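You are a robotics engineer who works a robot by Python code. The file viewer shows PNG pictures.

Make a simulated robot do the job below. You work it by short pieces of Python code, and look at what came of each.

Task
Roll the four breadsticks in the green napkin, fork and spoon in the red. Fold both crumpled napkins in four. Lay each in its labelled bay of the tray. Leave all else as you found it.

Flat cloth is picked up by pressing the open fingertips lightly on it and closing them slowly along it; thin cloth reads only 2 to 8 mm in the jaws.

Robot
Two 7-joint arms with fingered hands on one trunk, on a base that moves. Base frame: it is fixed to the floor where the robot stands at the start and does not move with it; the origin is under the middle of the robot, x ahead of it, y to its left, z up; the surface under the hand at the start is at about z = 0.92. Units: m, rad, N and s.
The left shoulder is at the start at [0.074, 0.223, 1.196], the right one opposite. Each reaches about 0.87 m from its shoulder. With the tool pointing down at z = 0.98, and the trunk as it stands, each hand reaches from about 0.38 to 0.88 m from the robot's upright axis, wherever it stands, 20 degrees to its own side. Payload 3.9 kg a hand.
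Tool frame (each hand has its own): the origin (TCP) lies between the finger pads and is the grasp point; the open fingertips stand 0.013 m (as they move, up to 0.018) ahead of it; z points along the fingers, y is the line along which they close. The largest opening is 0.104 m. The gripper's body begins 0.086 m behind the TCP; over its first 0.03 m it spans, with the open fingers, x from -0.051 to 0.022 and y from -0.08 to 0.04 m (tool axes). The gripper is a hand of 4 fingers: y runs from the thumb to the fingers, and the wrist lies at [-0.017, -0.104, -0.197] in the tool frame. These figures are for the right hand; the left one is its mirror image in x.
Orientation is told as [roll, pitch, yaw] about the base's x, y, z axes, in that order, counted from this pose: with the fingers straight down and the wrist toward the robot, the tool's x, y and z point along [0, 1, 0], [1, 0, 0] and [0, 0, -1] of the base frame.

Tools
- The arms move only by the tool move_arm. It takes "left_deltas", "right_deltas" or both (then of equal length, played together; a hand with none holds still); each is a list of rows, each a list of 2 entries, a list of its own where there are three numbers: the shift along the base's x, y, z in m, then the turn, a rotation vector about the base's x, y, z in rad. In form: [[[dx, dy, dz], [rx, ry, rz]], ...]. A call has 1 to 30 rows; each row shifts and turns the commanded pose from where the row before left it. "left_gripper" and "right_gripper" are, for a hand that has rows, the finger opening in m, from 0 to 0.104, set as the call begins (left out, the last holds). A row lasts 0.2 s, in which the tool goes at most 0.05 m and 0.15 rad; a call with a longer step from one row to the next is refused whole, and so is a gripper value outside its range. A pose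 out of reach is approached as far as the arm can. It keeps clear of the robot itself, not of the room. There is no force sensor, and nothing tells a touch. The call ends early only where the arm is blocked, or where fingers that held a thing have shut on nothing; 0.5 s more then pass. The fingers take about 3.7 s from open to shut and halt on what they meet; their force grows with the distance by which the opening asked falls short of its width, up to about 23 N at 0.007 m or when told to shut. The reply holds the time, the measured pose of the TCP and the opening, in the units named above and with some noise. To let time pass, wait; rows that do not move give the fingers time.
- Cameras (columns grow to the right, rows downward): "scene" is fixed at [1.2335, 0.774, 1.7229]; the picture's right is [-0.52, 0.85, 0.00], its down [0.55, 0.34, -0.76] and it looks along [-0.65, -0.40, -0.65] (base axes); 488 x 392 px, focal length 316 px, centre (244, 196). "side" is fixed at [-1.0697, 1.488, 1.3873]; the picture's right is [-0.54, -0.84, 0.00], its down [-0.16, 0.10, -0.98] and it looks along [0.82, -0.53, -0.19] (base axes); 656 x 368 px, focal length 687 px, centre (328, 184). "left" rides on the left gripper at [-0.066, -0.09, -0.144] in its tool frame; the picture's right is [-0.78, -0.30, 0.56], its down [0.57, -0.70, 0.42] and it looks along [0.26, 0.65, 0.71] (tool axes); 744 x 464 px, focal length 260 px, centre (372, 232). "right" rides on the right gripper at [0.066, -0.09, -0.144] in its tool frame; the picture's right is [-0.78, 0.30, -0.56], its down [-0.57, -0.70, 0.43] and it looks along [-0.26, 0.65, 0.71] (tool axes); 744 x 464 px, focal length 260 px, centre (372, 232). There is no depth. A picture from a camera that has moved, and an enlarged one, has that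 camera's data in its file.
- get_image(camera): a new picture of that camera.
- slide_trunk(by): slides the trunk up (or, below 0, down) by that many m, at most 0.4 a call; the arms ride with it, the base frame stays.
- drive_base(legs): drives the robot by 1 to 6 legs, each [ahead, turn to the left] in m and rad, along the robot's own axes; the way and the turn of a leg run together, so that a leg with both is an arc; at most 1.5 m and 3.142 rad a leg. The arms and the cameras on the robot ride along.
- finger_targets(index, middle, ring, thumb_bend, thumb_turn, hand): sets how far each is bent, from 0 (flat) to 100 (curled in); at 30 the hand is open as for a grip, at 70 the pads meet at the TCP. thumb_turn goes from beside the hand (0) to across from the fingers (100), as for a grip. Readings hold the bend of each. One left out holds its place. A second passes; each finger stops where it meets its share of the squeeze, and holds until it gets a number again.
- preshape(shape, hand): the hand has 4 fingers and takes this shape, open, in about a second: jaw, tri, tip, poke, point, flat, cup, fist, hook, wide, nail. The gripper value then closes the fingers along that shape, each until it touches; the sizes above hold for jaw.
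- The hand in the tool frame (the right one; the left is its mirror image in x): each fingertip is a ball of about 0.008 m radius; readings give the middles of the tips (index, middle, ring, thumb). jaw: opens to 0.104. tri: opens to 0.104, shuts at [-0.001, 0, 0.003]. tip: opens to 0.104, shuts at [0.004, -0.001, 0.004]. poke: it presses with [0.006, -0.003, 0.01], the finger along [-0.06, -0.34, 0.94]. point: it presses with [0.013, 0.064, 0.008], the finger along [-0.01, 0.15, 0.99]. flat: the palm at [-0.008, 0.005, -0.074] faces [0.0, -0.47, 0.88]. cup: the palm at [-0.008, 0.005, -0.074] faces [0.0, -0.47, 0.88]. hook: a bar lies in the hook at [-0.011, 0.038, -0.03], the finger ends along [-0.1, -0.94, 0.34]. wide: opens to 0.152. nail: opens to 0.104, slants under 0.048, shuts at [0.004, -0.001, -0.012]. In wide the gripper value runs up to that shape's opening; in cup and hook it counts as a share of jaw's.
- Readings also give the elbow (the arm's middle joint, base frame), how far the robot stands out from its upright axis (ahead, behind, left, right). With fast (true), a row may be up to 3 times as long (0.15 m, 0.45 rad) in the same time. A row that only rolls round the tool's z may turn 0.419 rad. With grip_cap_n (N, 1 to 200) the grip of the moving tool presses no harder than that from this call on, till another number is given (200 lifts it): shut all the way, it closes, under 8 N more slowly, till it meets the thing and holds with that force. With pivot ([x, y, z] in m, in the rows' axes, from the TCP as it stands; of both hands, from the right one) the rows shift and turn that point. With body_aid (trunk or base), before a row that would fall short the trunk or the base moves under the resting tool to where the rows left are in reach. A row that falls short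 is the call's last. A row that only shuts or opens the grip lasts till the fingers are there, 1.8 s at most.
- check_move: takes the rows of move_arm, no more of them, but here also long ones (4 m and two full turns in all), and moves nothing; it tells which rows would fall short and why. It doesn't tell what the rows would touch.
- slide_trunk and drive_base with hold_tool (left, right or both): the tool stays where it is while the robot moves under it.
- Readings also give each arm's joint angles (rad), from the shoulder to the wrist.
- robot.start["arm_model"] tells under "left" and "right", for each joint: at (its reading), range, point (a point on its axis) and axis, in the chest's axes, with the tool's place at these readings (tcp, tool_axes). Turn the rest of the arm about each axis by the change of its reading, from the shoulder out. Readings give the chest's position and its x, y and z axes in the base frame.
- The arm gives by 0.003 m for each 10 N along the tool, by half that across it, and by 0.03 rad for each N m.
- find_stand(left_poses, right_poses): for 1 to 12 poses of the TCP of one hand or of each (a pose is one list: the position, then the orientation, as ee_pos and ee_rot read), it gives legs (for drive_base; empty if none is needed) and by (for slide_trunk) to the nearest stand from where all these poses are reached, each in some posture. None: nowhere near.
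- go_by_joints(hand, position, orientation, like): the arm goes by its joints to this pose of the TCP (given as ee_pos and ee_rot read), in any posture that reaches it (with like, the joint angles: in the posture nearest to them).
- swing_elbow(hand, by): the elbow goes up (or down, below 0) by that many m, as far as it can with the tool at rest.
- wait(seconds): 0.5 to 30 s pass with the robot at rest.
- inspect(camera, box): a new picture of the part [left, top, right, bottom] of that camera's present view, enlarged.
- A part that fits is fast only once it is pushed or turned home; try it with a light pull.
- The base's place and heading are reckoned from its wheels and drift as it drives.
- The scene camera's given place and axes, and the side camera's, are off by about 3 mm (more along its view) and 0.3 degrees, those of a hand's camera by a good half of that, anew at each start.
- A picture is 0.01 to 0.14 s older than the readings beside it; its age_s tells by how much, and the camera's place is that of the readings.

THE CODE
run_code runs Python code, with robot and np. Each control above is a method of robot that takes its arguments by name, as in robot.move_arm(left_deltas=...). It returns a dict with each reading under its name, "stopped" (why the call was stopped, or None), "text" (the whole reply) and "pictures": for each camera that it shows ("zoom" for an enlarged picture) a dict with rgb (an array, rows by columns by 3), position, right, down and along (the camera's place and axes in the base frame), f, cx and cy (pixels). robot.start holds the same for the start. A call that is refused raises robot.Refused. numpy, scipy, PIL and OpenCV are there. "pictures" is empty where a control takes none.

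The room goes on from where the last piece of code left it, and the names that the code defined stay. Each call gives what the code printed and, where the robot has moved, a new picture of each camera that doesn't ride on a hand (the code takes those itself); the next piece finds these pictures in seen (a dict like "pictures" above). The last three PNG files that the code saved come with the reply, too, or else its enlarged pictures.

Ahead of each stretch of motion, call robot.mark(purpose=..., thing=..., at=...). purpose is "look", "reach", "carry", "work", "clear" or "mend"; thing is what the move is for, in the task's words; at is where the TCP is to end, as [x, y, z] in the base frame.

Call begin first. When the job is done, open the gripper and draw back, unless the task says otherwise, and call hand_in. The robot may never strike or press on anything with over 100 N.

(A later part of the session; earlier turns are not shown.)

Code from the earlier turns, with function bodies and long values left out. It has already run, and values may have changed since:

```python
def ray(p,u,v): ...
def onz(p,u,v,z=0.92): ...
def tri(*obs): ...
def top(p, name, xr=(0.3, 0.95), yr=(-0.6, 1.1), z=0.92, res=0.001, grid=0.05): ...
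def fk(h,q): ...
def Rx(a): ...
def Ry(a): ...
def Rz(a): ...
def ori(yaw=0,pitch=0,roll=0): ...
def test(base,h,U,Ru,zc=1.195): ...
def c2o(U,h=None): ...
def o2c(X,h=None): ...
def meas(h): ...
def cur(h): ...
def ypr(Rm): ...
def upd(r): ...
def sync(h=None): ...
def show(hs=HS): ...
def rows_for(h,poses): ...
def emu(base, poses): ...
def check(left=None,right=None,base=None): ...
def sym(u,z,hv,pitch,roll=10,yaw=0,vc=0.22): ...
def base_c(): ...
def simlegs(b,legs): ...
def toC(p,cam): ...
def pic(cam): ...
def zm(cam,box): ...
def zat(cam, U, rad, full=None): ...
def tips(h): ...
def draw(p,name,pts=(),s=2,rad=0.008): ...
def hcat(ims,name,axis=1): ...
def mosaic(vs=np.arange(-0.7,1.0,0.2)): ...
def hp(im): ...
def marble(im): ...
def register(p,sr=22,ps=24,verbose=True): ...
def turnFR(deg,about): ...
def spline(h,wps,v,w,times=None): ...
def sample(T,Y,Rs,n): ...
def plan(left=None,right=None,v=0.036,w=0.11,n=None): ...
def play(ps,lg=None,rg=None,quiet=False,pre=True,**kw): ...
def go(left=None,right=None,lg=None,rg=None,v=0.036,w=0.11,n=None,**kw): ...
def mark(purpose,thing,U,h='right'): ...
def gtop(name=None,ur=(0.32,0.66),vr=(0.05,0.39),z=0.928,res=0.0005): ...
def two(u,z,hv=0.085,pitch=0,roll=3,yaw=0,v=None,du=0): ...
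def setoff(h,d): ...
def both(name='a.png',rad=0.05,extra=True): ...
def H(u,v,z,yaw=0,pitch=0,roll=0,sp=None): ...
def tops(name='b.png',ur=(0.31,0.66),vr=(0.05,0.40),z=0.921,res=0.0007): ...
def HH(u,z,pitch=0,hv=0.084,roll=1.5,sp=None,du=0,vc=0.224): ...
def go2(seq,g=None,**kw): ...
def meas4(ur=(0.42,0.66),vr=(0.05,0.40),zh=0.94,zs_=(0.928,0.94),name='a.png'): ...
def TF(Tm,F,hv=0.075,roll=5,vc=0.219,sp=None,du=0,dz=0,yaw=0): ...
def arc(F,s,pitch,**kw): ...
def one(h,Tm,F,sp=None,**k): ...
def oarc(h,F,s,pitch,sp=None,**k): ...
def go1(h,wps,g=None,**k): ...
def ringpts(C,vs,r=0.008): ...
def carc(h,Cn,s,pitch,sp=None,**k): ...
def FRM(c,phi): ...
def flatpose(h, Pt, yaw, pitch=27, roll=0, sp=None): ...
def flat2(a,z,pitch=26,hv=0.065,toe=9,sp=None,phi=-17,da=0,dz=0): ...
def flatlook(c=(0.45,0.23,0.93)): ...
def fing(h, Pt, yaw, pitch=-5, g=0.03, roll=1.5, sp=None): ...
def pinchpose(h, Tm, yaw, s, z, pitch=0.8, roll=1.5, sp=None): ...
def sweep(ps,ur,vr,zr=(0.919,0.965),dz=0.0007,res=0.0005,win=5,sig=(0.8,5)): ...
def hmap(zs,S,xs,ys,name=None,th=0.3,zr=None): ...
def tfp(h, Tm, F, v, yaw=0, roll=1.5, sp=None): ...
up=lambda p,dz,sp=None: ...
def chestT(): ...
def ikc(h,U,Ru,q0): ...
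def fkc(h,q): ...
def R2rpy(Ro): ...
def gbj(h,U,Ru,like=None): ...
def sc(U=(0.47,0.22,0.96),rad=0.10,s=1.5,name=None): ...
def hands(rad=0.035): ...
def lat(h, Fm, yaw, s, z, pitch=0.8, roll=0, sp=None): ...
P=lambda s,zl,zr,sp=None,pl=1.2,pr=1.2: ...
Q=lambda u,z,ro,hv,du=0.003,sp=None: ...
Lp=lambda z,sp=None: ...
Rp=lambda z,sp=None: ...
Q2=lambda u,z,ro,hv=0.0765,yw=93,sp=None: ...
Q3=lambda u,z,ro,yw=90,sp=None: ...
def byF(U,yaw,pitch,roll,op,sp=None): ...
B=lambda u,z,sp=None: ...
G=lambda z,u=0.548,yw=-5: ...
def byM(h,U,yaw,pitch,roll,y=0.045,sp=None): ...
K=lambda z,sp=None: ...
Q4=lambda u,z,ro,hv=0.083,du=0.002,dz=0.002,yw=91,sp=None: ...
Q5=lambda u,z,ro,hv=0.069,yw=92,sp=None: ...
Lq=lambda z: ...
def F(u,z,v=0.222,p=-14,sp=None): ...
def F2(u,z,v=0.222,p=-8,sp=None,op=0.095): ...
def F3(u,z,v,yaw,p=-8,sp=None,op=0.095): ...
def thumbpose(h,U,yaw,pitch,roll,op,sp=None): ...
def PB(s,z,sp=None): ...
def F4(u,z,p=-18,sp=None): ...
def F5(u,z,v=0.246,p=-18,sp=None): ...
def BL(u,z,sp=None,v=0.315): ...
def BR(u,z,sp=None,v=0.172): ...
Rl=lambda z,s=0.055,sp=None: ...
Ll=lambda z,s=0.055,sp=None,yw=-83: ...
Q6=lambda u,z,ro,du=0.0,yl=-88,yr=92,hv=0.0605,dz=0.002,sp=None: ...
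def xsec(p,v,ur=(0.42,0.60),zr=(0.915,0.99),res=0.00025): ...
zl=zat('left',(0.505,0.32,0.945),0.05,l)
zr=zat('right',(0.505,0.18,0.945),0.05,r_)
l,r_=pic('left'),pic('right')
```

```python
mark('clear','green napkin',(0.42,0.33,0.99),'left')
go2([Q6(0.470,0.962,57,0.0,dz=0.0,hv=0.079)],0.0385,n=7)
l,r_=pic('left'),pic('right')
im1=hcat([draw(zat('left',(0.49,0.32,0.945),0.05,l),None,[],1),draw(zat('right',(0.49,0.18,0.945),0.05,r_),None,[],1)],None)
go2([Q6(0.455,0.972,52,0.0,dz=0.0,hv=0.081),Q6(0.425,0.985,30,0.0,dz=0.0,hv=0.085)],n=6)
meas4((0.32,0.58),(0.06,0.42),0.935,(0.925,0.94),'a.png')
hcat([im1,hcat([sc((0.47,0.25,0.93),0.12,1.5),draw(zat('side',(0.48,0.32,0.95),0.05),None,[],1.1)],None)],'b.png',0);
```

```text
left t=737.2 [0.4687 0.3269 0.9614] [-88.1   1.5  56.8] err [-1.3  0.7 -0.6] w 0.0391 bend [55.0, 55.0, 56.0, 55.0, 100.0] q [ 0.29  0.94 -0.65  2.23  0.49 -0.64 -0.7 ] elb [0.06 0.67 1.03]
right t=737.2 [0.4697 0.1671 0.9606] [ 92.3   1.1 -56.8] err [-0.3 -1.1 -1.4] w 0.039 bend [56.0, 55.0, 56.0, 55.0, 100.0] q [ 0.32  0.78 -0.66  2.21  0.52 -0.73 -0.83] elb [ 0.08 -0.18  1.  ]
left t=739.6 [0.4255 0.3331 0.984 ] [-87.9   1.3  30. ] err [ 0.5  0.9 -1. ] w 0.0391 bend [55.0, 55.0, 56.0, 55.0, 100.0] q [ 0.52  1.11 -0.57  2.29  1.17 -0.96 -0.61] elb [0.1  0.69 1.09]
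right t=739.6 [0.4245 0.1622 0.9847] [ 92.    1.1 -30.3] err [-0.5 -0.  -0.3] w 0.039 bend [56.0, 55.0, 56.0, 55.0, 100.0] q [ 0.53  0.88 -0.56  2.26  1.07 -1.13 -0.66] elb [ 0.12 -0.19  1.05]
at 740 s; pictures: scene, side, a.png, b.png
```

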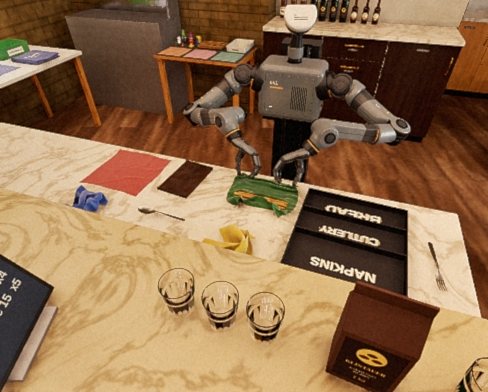

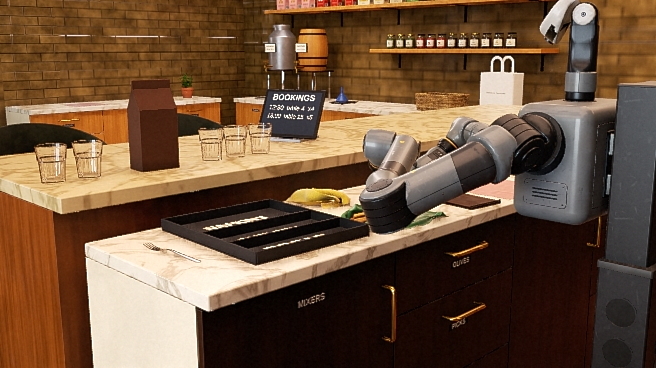

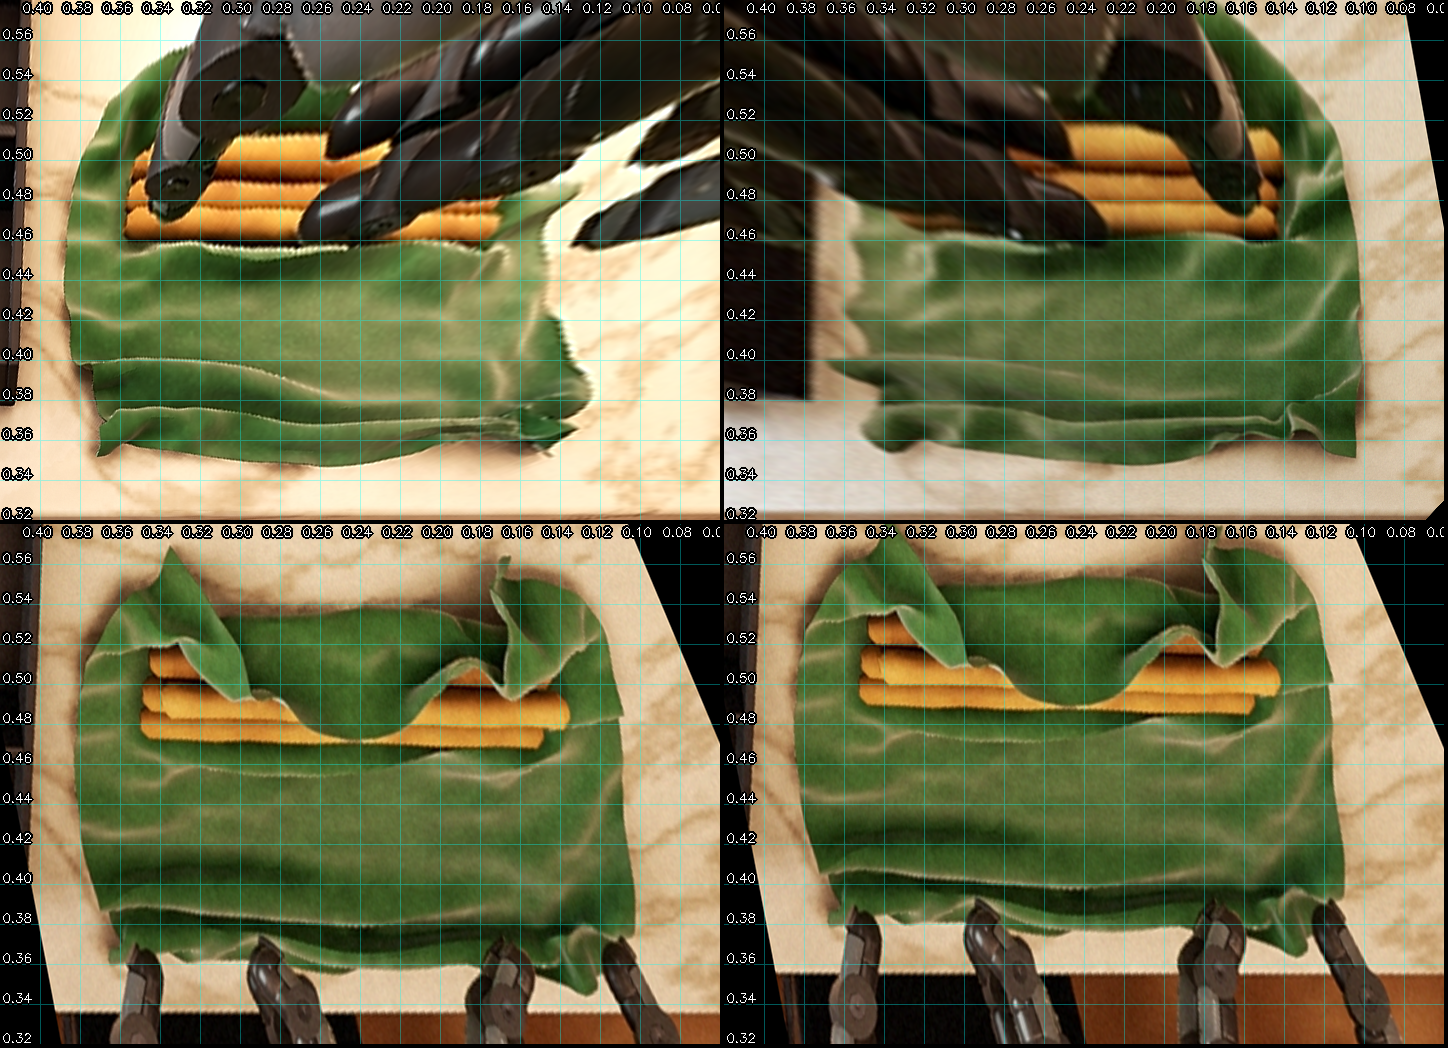

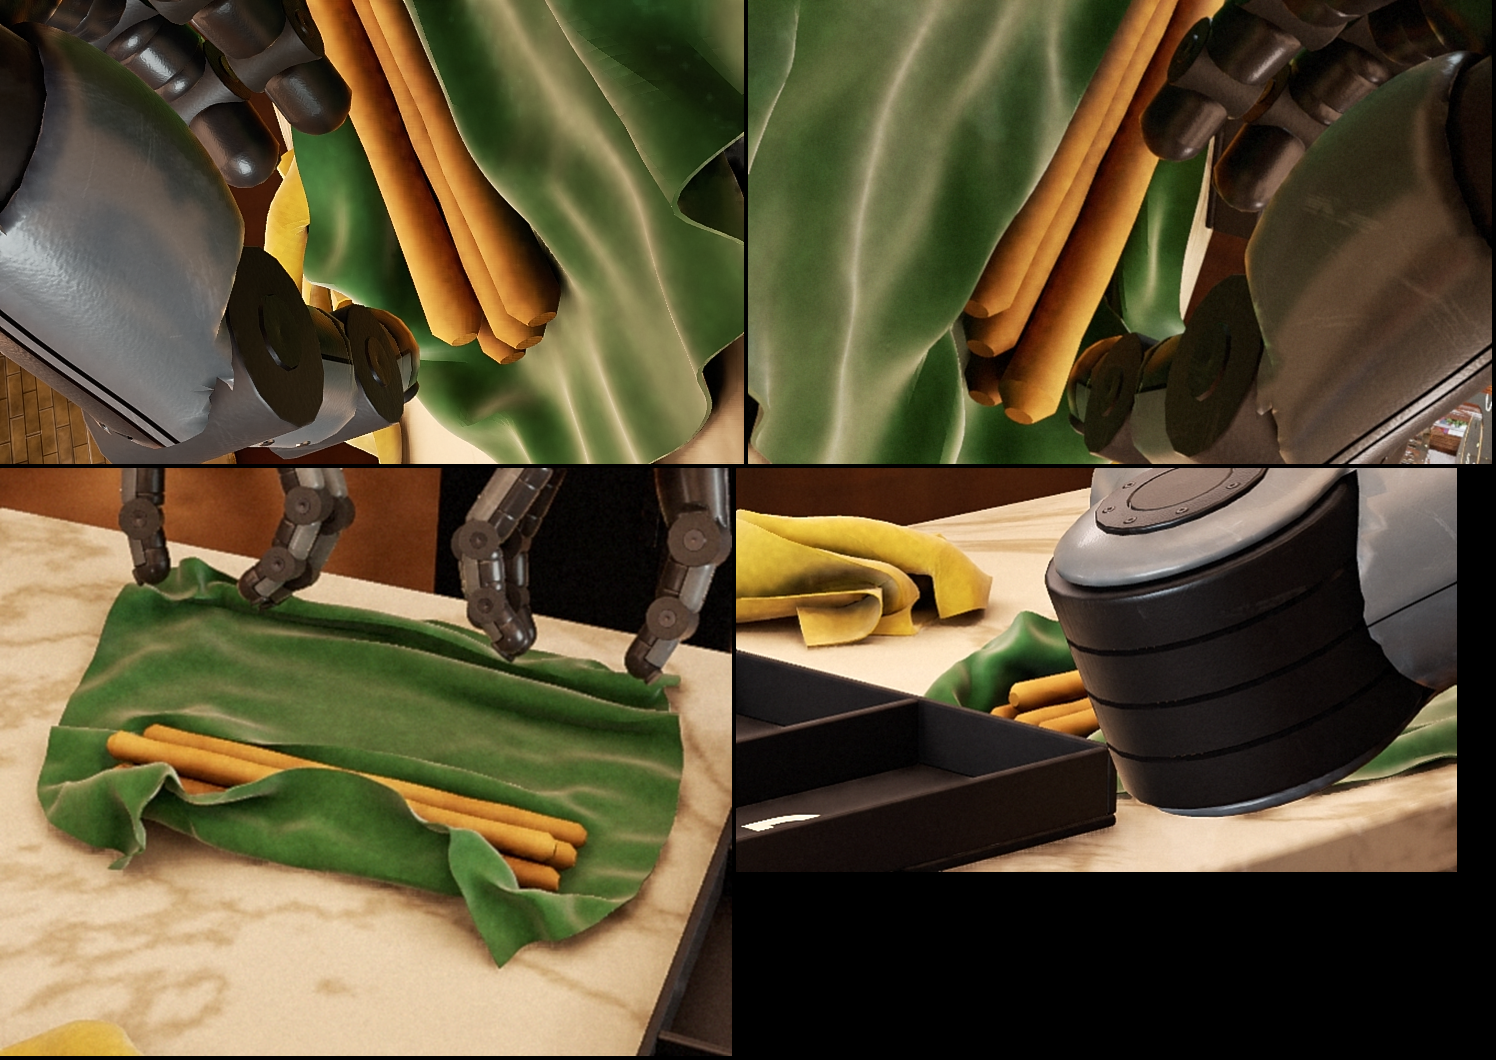

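```python
l,r_=pic('left'),pic('right')
zs1=zat('scene',(0.52,0.32,0.94),0.055); zs2=zat('scene',(0.52,0.17,0.94),0.055)
hcat([hcat([draw(l,None,[],1.2),draw(r_,None,[],1.2)],None),hcat([draw(zs2,None,[],1.6),draw(zs1,None,[],1.6)],None)],'b.png',0);
```

```text
at 740 s; pictures: b.png
```

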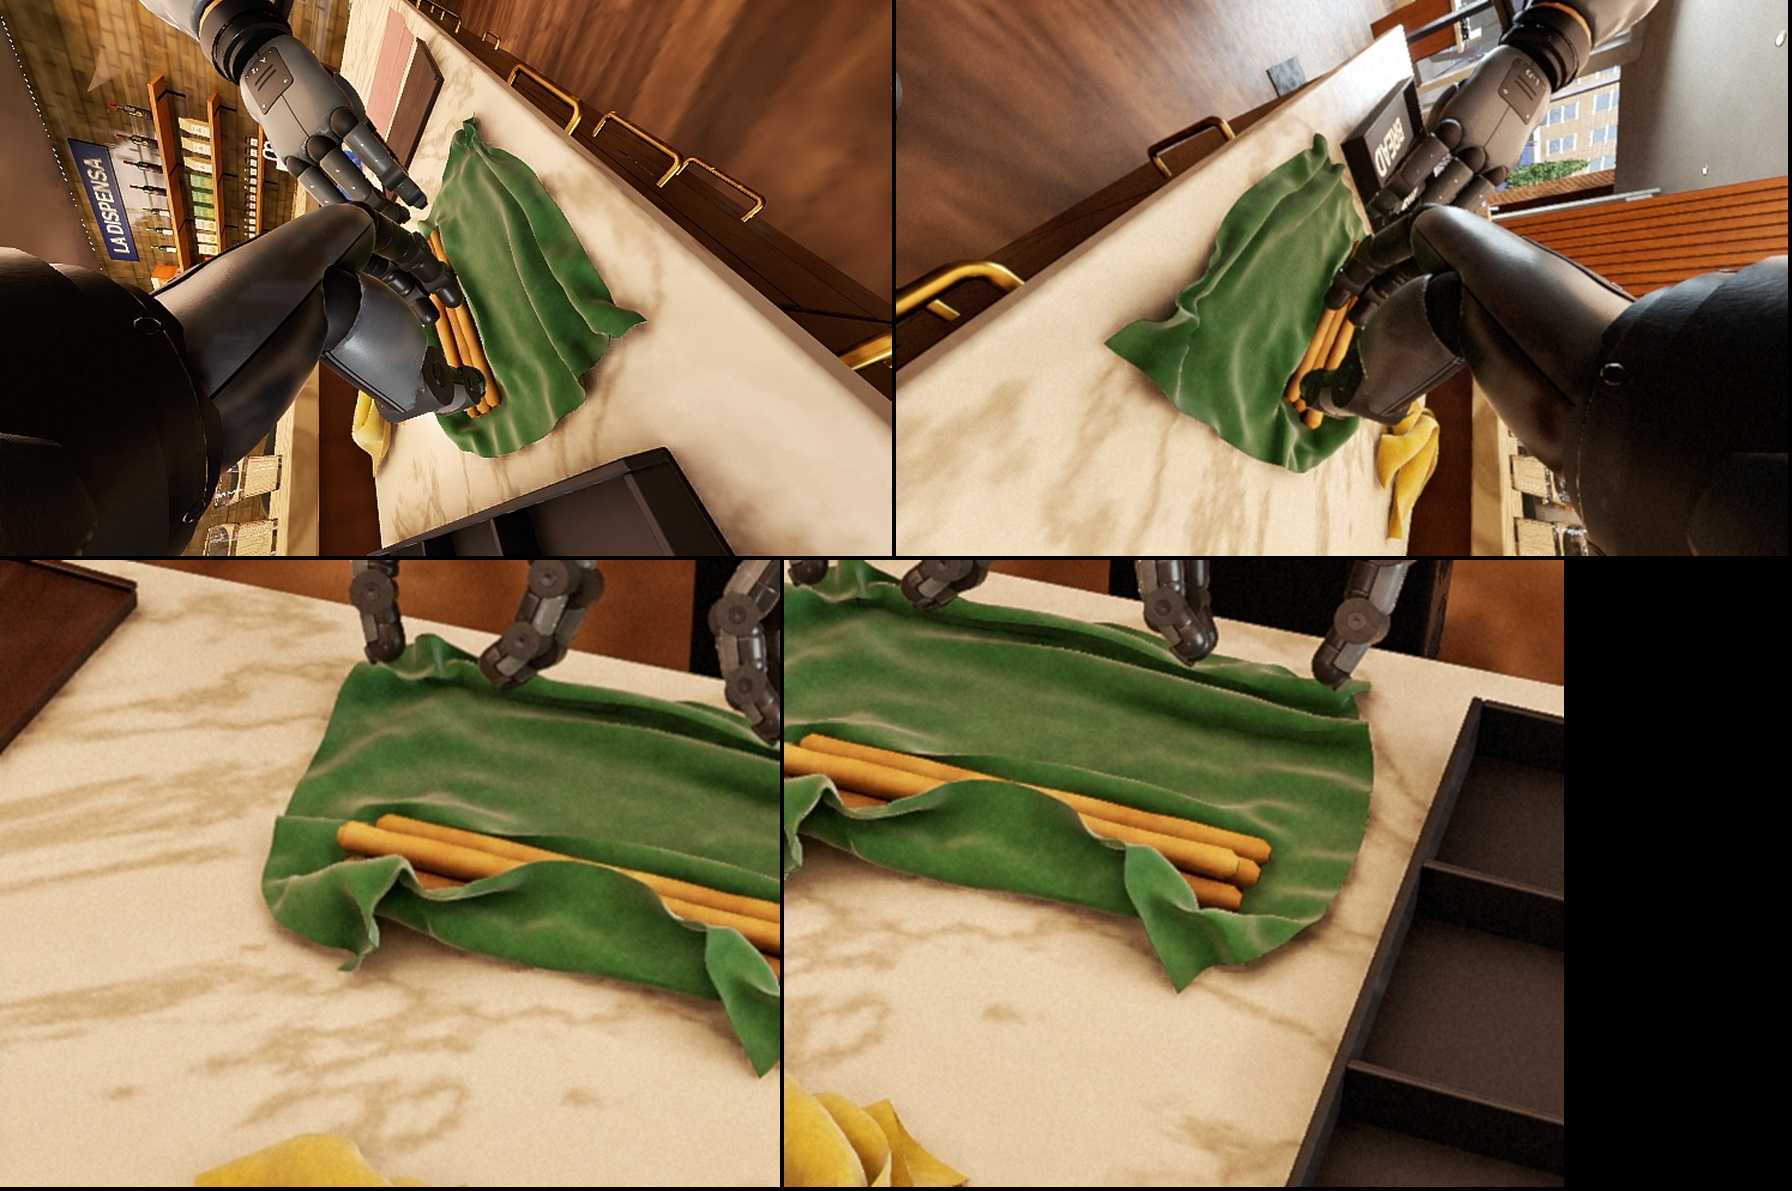

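```python
mark('mend','green napkin',(0.555,0.34,0.99),'left')
go2([(H(0.48,0.338,1.0,-88,1,18),H(0.48,0.16,1.0,91,1,-18)),(H(0.55,0.342,0.992,-88,1,6),H(0.55,0.16,0.992,90,1,-6))],0.05)
l,r_=pic('left'),pic('right')
ZL=zat('left',(0.535,0.335,0.945),0.04,l); ZR=zat('right',(0.535,0.165,0.945),0.04,r_)
ZL2=zat('right',(0.535,0.335,0.945),0.04,r_); ZR2=zat('left',(0.535,0.165,0.945),0.04,l)
S1=zat('scene',(0.53,0.325,0.945),0.05); S2=zat('scene',(0.53,0.165,0.945),0.05)
hcat([hcat([draw(ZL,None,[],1),draw(ZR,None,[],1)],None),hcat([draw(ZL2,None,[],1),draw(ZR2,None,[],1)],None),hcat([draw(S1,None,[],1.5),draw(S2,None,[],1.5)],None)],'b.png',0);
```

```text
left t=741.6 [0.551  0.343  0.9905] [-88.    1.1   6.2] err [ 1.   1.  -1.5] w 0.0483 bend [52.0, 51.0, 51.0, 53.0, 100.0] q [ 1.04  0.76 -0.68  1.37  1.64 -1.36 -0.92] elb [0.22 0.59 1.13]
right t=741.6 [0.5509 0.159  0.99  ] [90.1  1.  -5.9] err [ 0.9 -1.  -2. ] w 0.0492 bend [51.0, 51.0, 51.0, 51.0, 100.0] q [ 1.04  0.6  -0.61  1.35  1.5  -1.41 -0.87] elb [ 0.24 -0.09  1.11]
at 742 s; pictures: scene, side, b.png
```

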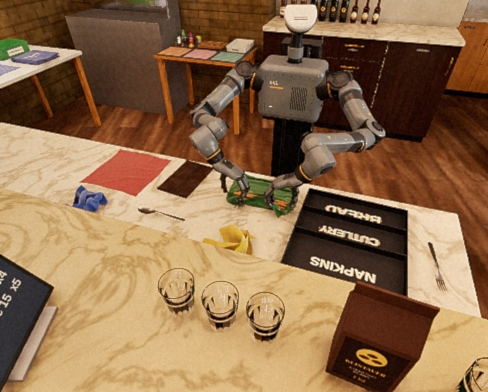

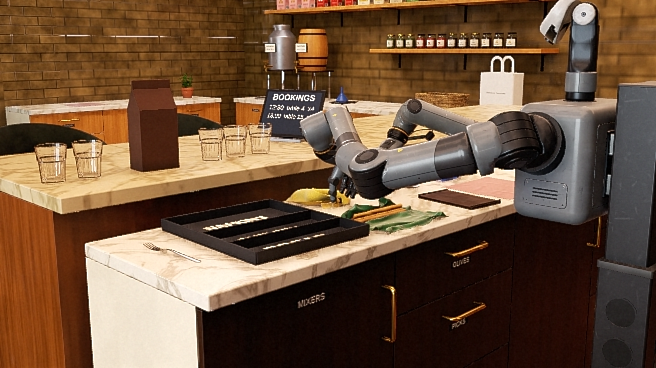

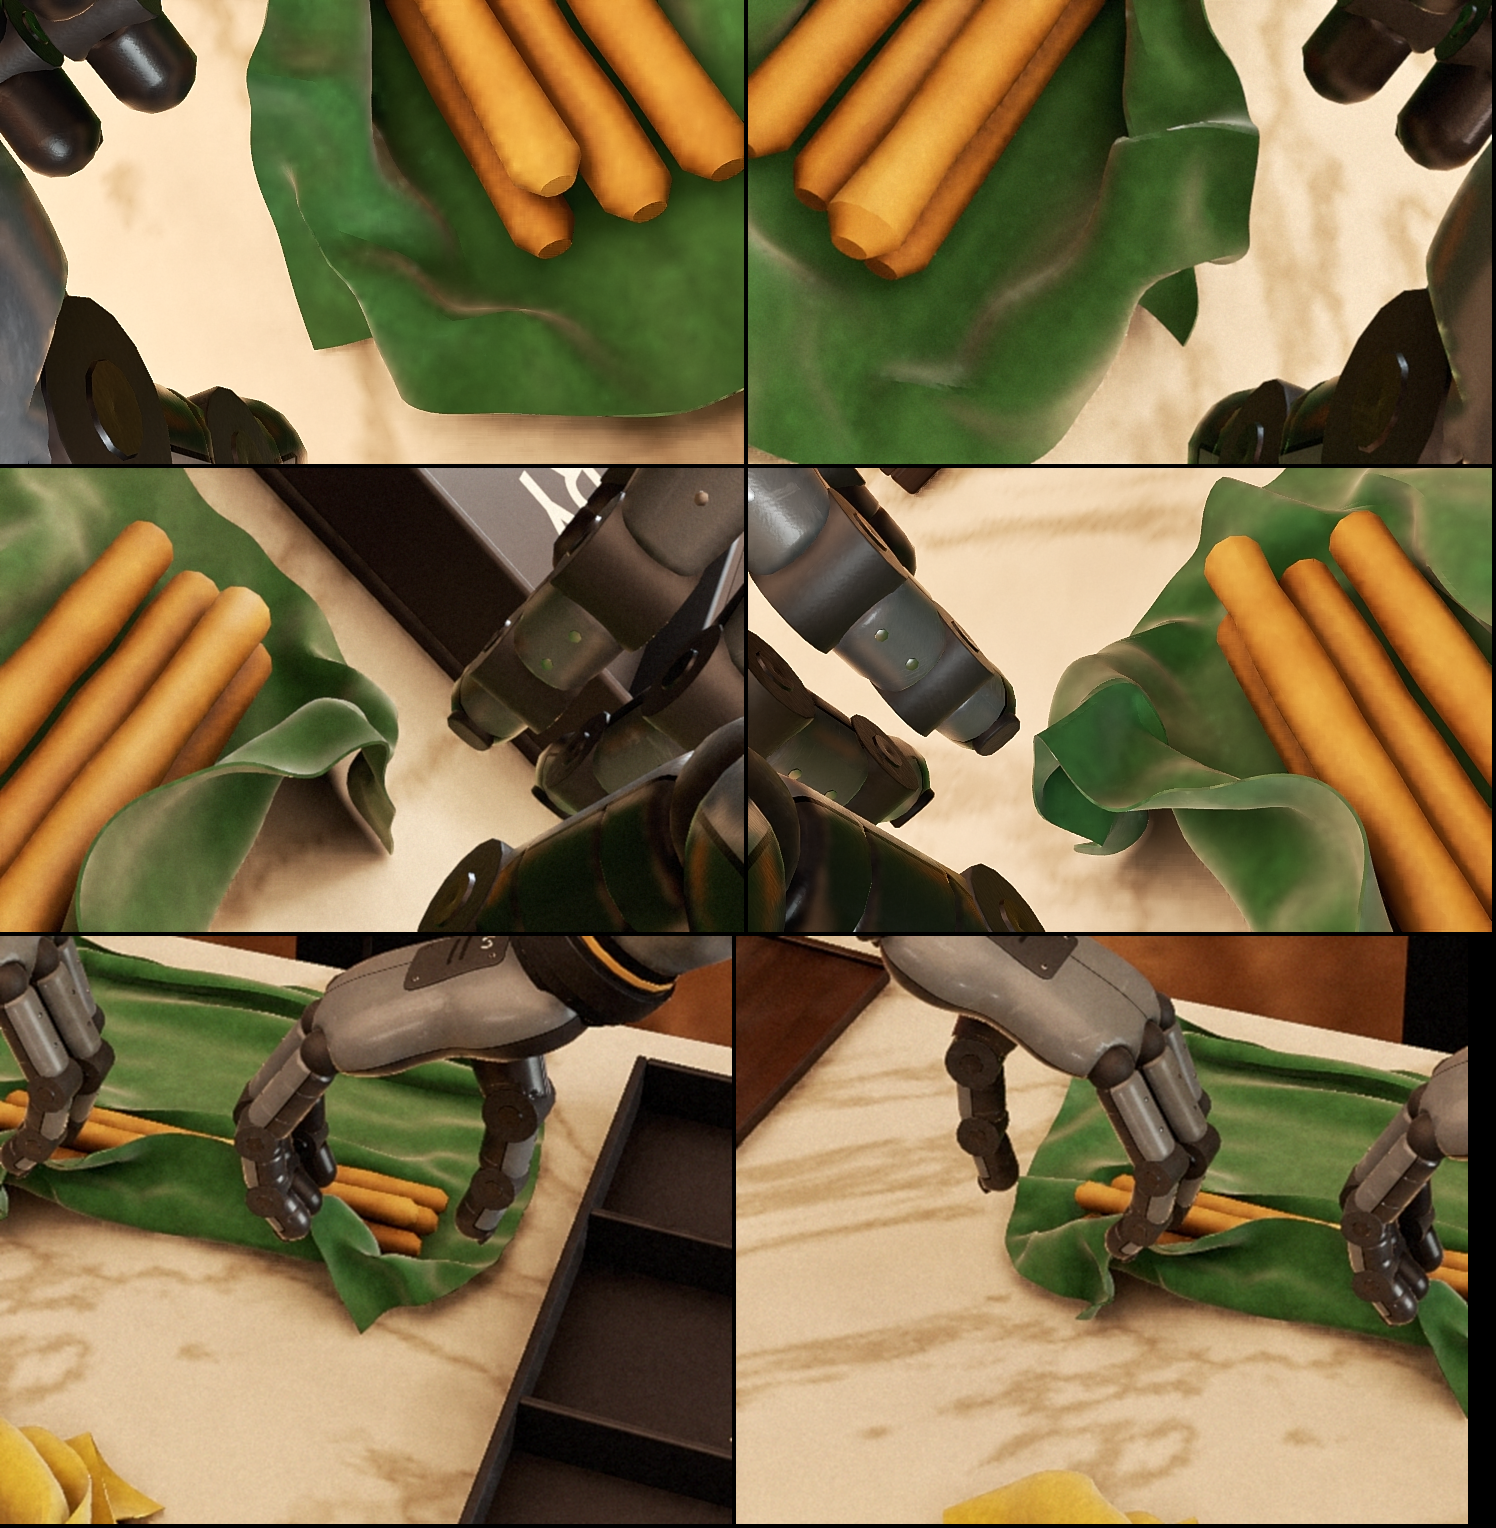

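```python
def T(nm,*o):
    X,e=tri(*o); print(nm,np.round(X,4),np.round(np.array(e)*1000,1)); return X
T('L corner',(ZL,315,349),(ZL2,391,853-468),(S1,361/1.5,(1331-936)/1.5))
T('L corner2',(ZL,315,349),(S1,361/1.5,(1331-936)/1.5))
T('R corner',(ZR,1187-748,346),(ZR2,1075-748,848-468),(S2,(1078-736)/1.5,(1319-936)/1.5))
T('R corner2',(ZR,1187-748,346),(S2,(1078-736)/1.5,(1319-936)/1.5))
T('R peak',(ZR,1257-748,128),(ZR2,1120-748,808-468))
T('R bump',(ZR,1245-748,258),(ZR2,1036-748,735-468))
T('L peak',(ZL,248,70),(ZL2,335,765-468))
T('L top stick',(ZL,559,186),(ZL2,257,600-468))
T('R top stick',(ZR,849-748,248),(ZR2,1228-748,545-468))
for a in ((554,248),(649,212),(727,171)): print(np.round(onz(ZL,*a,0.928),4))
for a in ((880-748,269),(810-748,196)): print(np.round(onz(ZR,*a,0.928),4))
hcat([top(l,None,(0.44,0.60),(0.08,0.42),0.945,0.0005,0.02),top(r_,None,(0.44,0.60),(0.08,0.42),0.945,0.0005,0.02)],'a.png');
```

```text
L corner [0.5646 0.3348 0.9206] [1.3 0.7 1.1]
L corner2 [0.5648 0.3352 0.9215] [1.1 1.1]
R corner [0.5651 0.1653 0.9253] [1.3 1.3 0.8]
R corner2 [0.5641 0.1651 0.9246] [0.6 0.6]
R peak [0.5453 0.1964 0.9493] [2.5 2.5]
R bump [0.5519 0.1685 0.9557] [1.4 1.4]
L peak [0.5355 0.2994 0.9548] [4.3 4.3]
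L top stick [0.5053 0.3429 0.9374] [0.1 0.1]
R top stick [0.5004 0.1407 0.9376] [1. 1.]
[0.5132 0.3472 0.928 ]
[0.4969 0.3504 0.928 ]
[0.4834 0.3513 0.928 ]
[0.5068 0.1442 0.928 ]
[0.4911 0.148  0.928 ]
at 742 s; pictures: a.png
```

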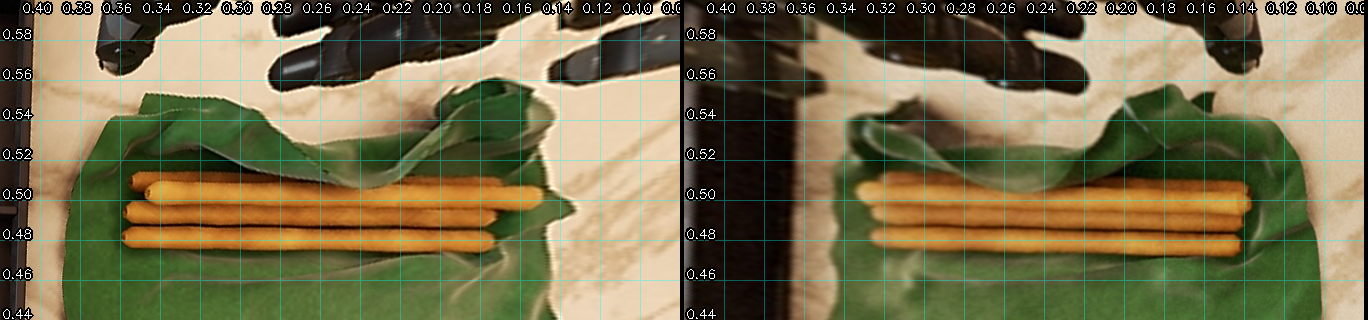

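```python
CL=lambda z,sp=None:H(0.5585,0.333,z,-72,1.5,4,sp)
CR=lambda z,sp=None:H(0.560,0.168,z,72,1.3,-4,sp)
mark('mend','green napkin',(0.5585,0.333,0.937),'left')
go2([(up(CL(0.97),0),CR(0.97)),(CL(0.9372,0.012),CR(0.9345,0.012))],0.038)
l,r_=pic('left'),pic('right')
hcat([hcat([draw(zat('left',(0.555,0.333,0.94),0.035,l),None,[],1),draw(zat('right',(0.555,0.168,0.94),0.035,r_),None,[],1)],None),hcat([draw(zat('right',(0.555,0.333,0.94),0.04,r_),None,[],1),draw(zat('left',(0.555,0.168,0.94),0.04,l),None,[],1)],None),sc((0.54,0.25,0.93),0.10,1.8)],'b.png',0);
```

```text
left t=743.9 [0.5575 0.3341 0.9368] [-72.2   1.5   3.8] err [-1.   1.1 -0.4] w 0.0388 bend [56.0, 56.0, 56.0, 54.0, 100.0] q [ 0.95  0.74 -0.73  1.44  1.47 -1.17 -0.64] elb [0.21 0.59 1.1 ]
right t=743.9 [0.5607 0.1673 0.9337] [71.9  1.3 -4.3] err [ 0.7 -0.7 -0.8] w 0.0363 bend [56.0, 56.0, 55.0, 57.0, 100.0] q [ 0.93  0.58 -0.67  1.41  1.29 -1.21 -0.56] elb [ 0.22 -0.09  1.08]
at 744 s; pictures: scene, side, b.png
```

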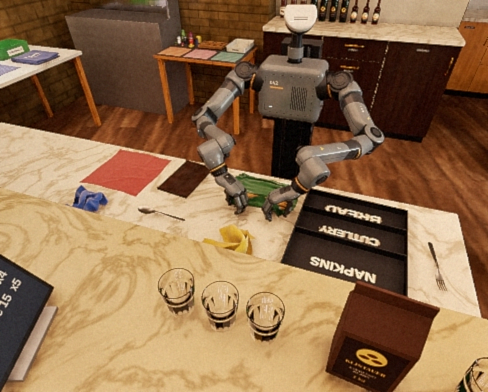

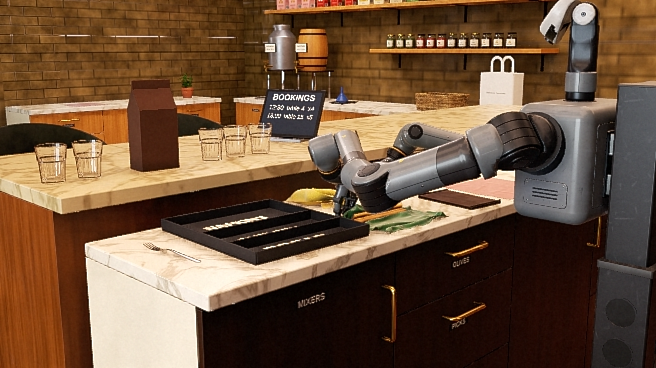

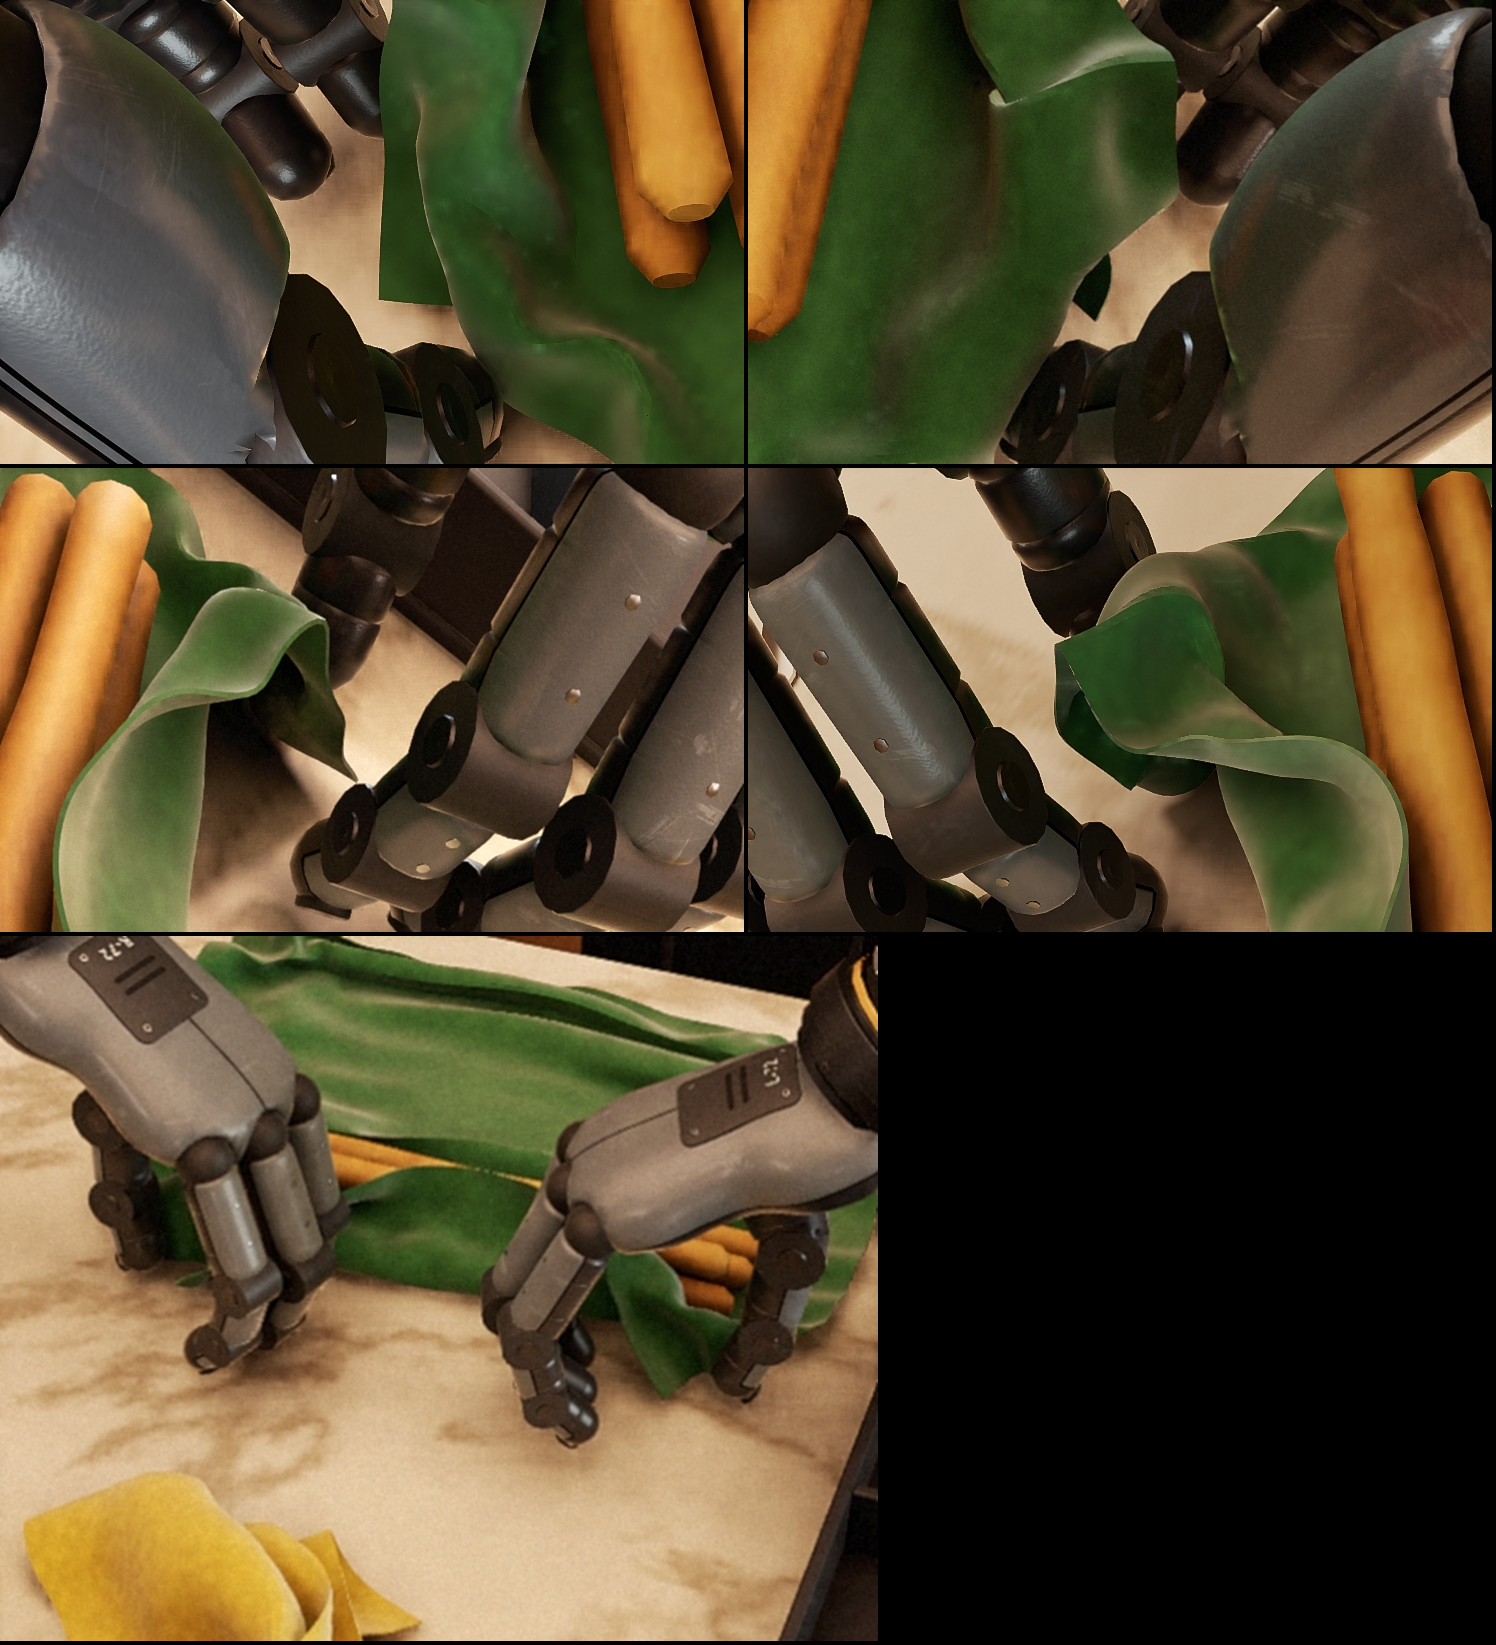

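```python
go2([(H(0.557,0.333,0.9372,-72,1.5,4),H(0.558,0.168,0.9345,72,1.3,-4))],0.0,n=7,grip_cap_n=20)
go2([(H(0.557,0.338,0.950,-74,1.5,6,0.008),H(0.558,0.160,0.948,74,1.3,-6,0.008)),(H(0.553,0.346,0.966,-78,1.5,10,0.008),H(0.553,0.148,0.964,78,1.3,-10,0.008))])
l,r_=pic('left'),pic('right')
hcat([hcat([draw(zat('left',(0.545,0.335,0.95),0.04,l),None,[],1),draw(zat('right',(0.545,0.16,0.95),0.04,r_),None,[],1)],None),hcat([draw(zat('right',(0.545,0.335,0.95),0.045,r_),None,[],1),draw(zat('left',(0.545,0.16,0.95),0.045,l),None,[],1)],None),sc((0.54,0.25,0.93),0.11,1.8)],'b.png',0);
```

```text
left t=748.6 [0.557  0.3337 0.9375] [-72.4   1.5   3.8] err [-0.   0.7  0.3] w 0.0 bend [70.0, 72.0, 72.0, 70.0, 100.0] q [ 0.95  0.74 -0.73  1.44  1.47 -1.17 -0.63] elb [0.21 0.59 1.1 ]
right t=748.6 [0.5572 0.1674 0.9333] [71.9  1.4 -4.3] err [-0.8 -0.6 -1.2] w 0.0 bend [70.0, 71.0, 72.0, 70.0, 100.0] q [ 0.92  0.59 -0.66  1.44  1.29 -1.21 -0.55] elb [ 0.22 -0.1   1.08]
left t=750.0 [0.5528 0.3469 0.9659] [-77.9   1.5   9.7] err [-0.2  0.9 -0.1] w 0.0 bend [70.0, 72.0, 72.0, 70.0, 100.0] q [ 0.93  0.81 -0.69  1.54  1.48 -1.18 -0.72] elb [0.2  0.61 1.11]
right t=750.0 [0.5521 0.1471 0.9631] [77.9  1.3 -9.9] err [-0.9 -0.9 -0.9] w 0.0 bend [70.0, 71.0, 72.0, 70.0, 100.0] q [ 0.9   0.66 -0.62  1.54  1.32 -1.24 -0.65] elb [ 0.21 -0.12  1.08]
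at 750 s; pictures: scene, side, b.png
```

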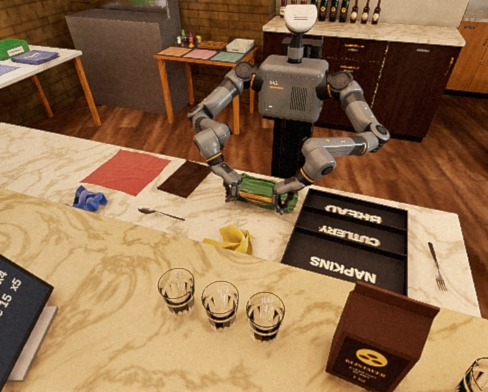

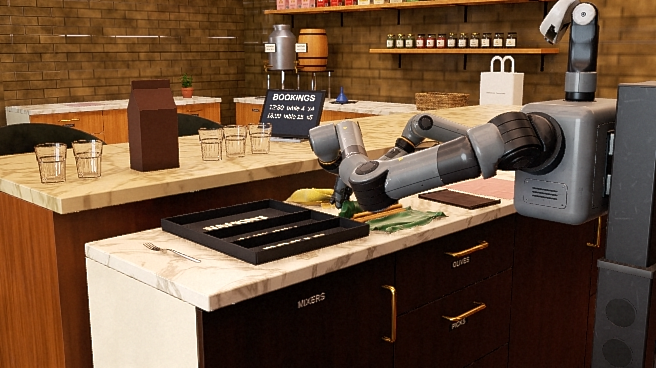

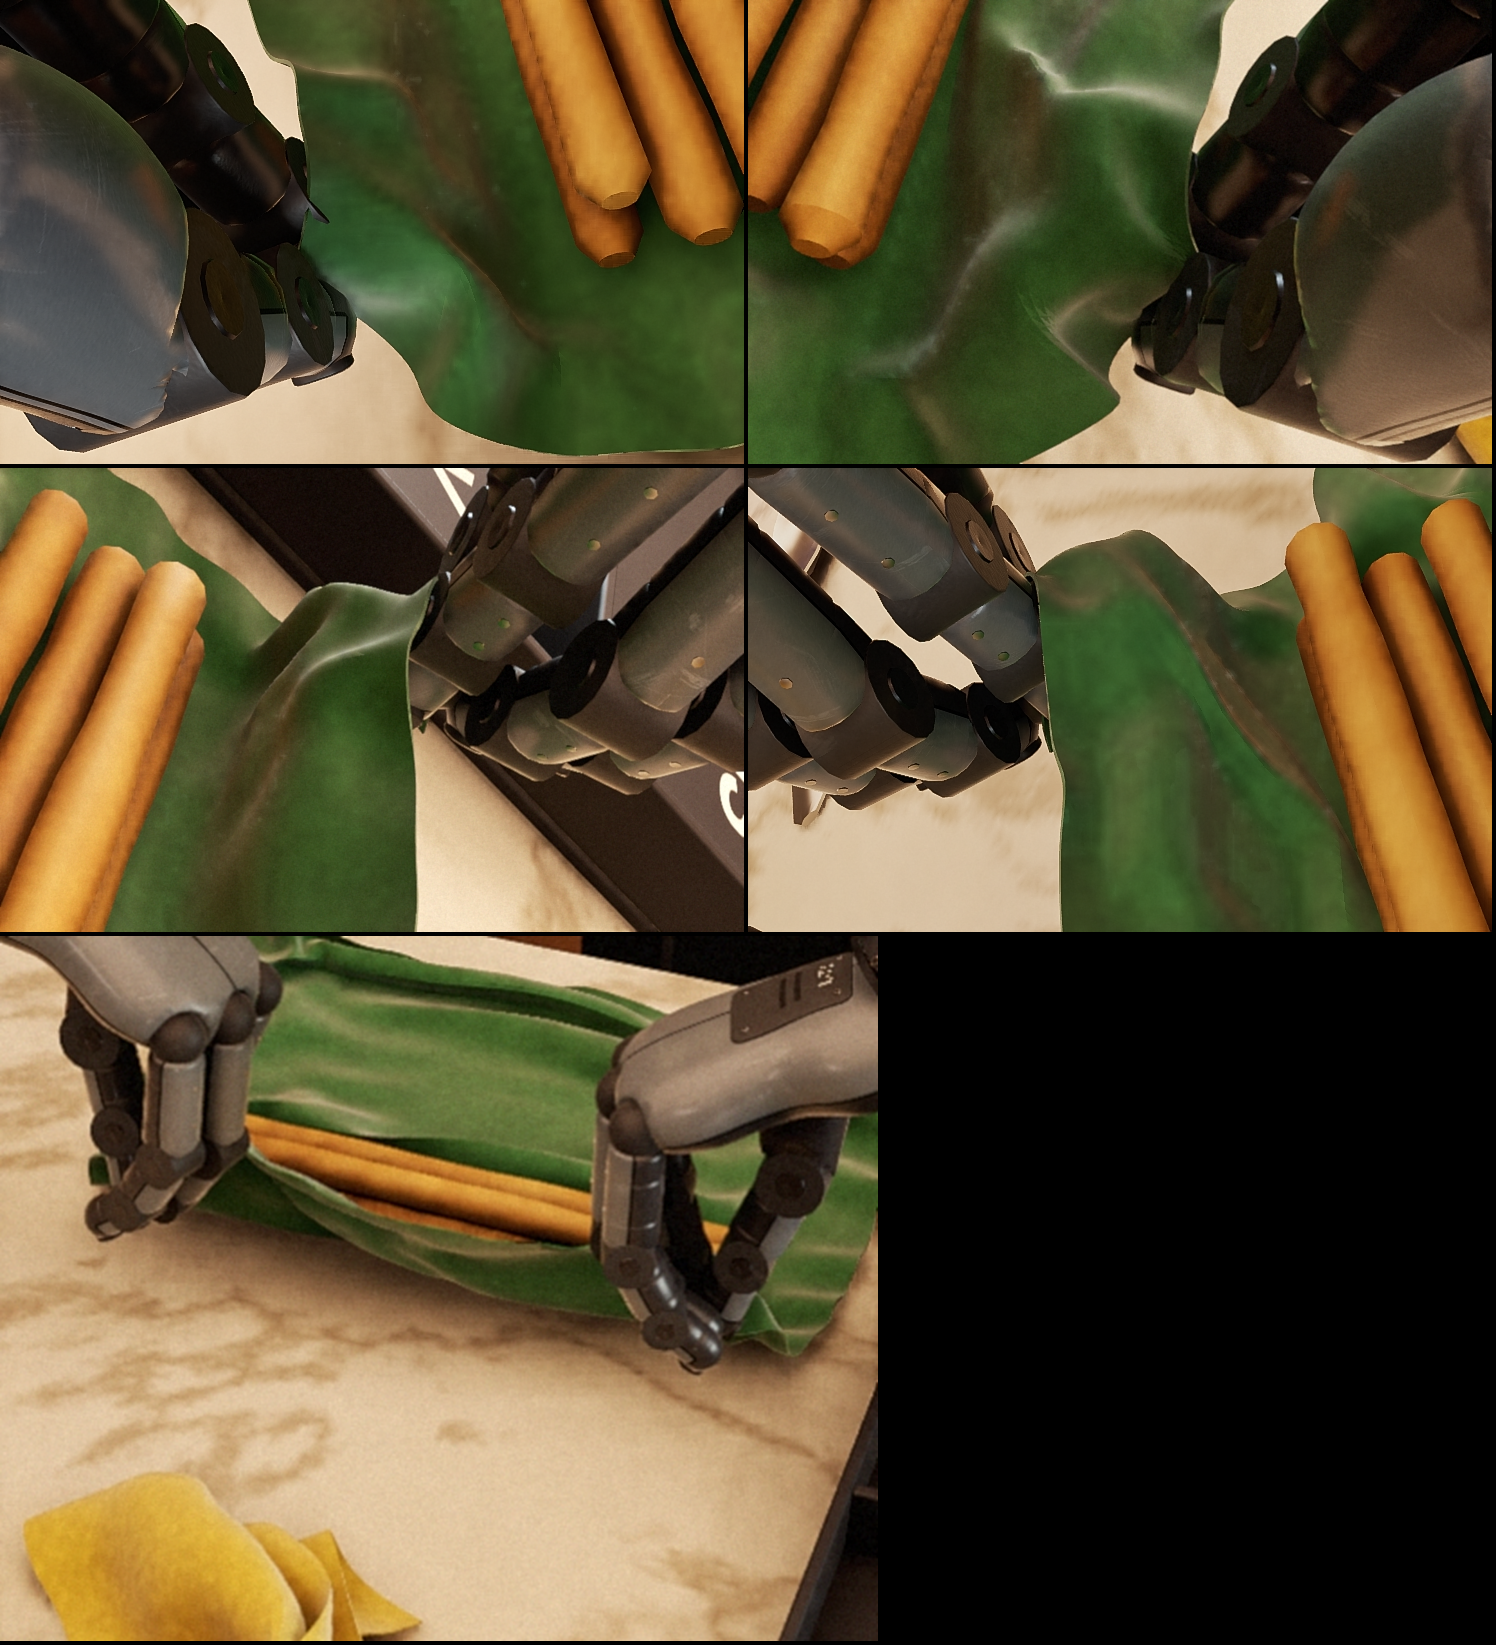

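```python
mark('work','green napkin',(0.468,0.358,0.96),'left')
vc=0.246
Q7=lambda u,z,ro,hv=0.112,yw=84,dz=0.002,sp=None:(H(u,vc+hv,z+dz,-yw,1.2,ro,sp),H(u,vc-hv,z,yw,1.2,-ro,sp))
go2([Q7(0.540,0.976,22,0.108,80),Q7(0.515,0.984,36,0.112,83),Q7(0.49,0.978,48,0.113)],n=9)
l,r_=pic('left'),pic('right')
hcat([hcat([draw(zat('left',(0.495,0.335,0.95),0.045,l),None,[],1),draw(zat('right',(0.495,0.16,0.95),0.045,r_),None,[],1)],None),sc((0.50,0.25,0.94),0.115,1.8)],'b.png',0);
```

```text
left t=752.7 [0.4897 0.3592 0.9799] [-83.9   1.2  47.9] err [-0.3  0.2 -0.1] w 0.0 bend [69.0, 71.0, 72.0, 70.0, 100.0] q [ 0.45  1.07 -0.63  2.2   0.77 -0.72 -0.62] elb [0.09 0.69 1.07]
right t=752.7 [0.4891 0.1318 0.9778] [ 83.8   1.2 -48.2] err [-0.9 -1.2 -0.2] w 0.0 bend [71.0, 71.0, 72.0, 70.0, 100.0] q [ 0.44  0.87 -0.63  2.18  0.63 -0.86 -0.62] elb [ 0.1  -0.19  1.03]
at 753 s; pictures: scene, side, b.png
```

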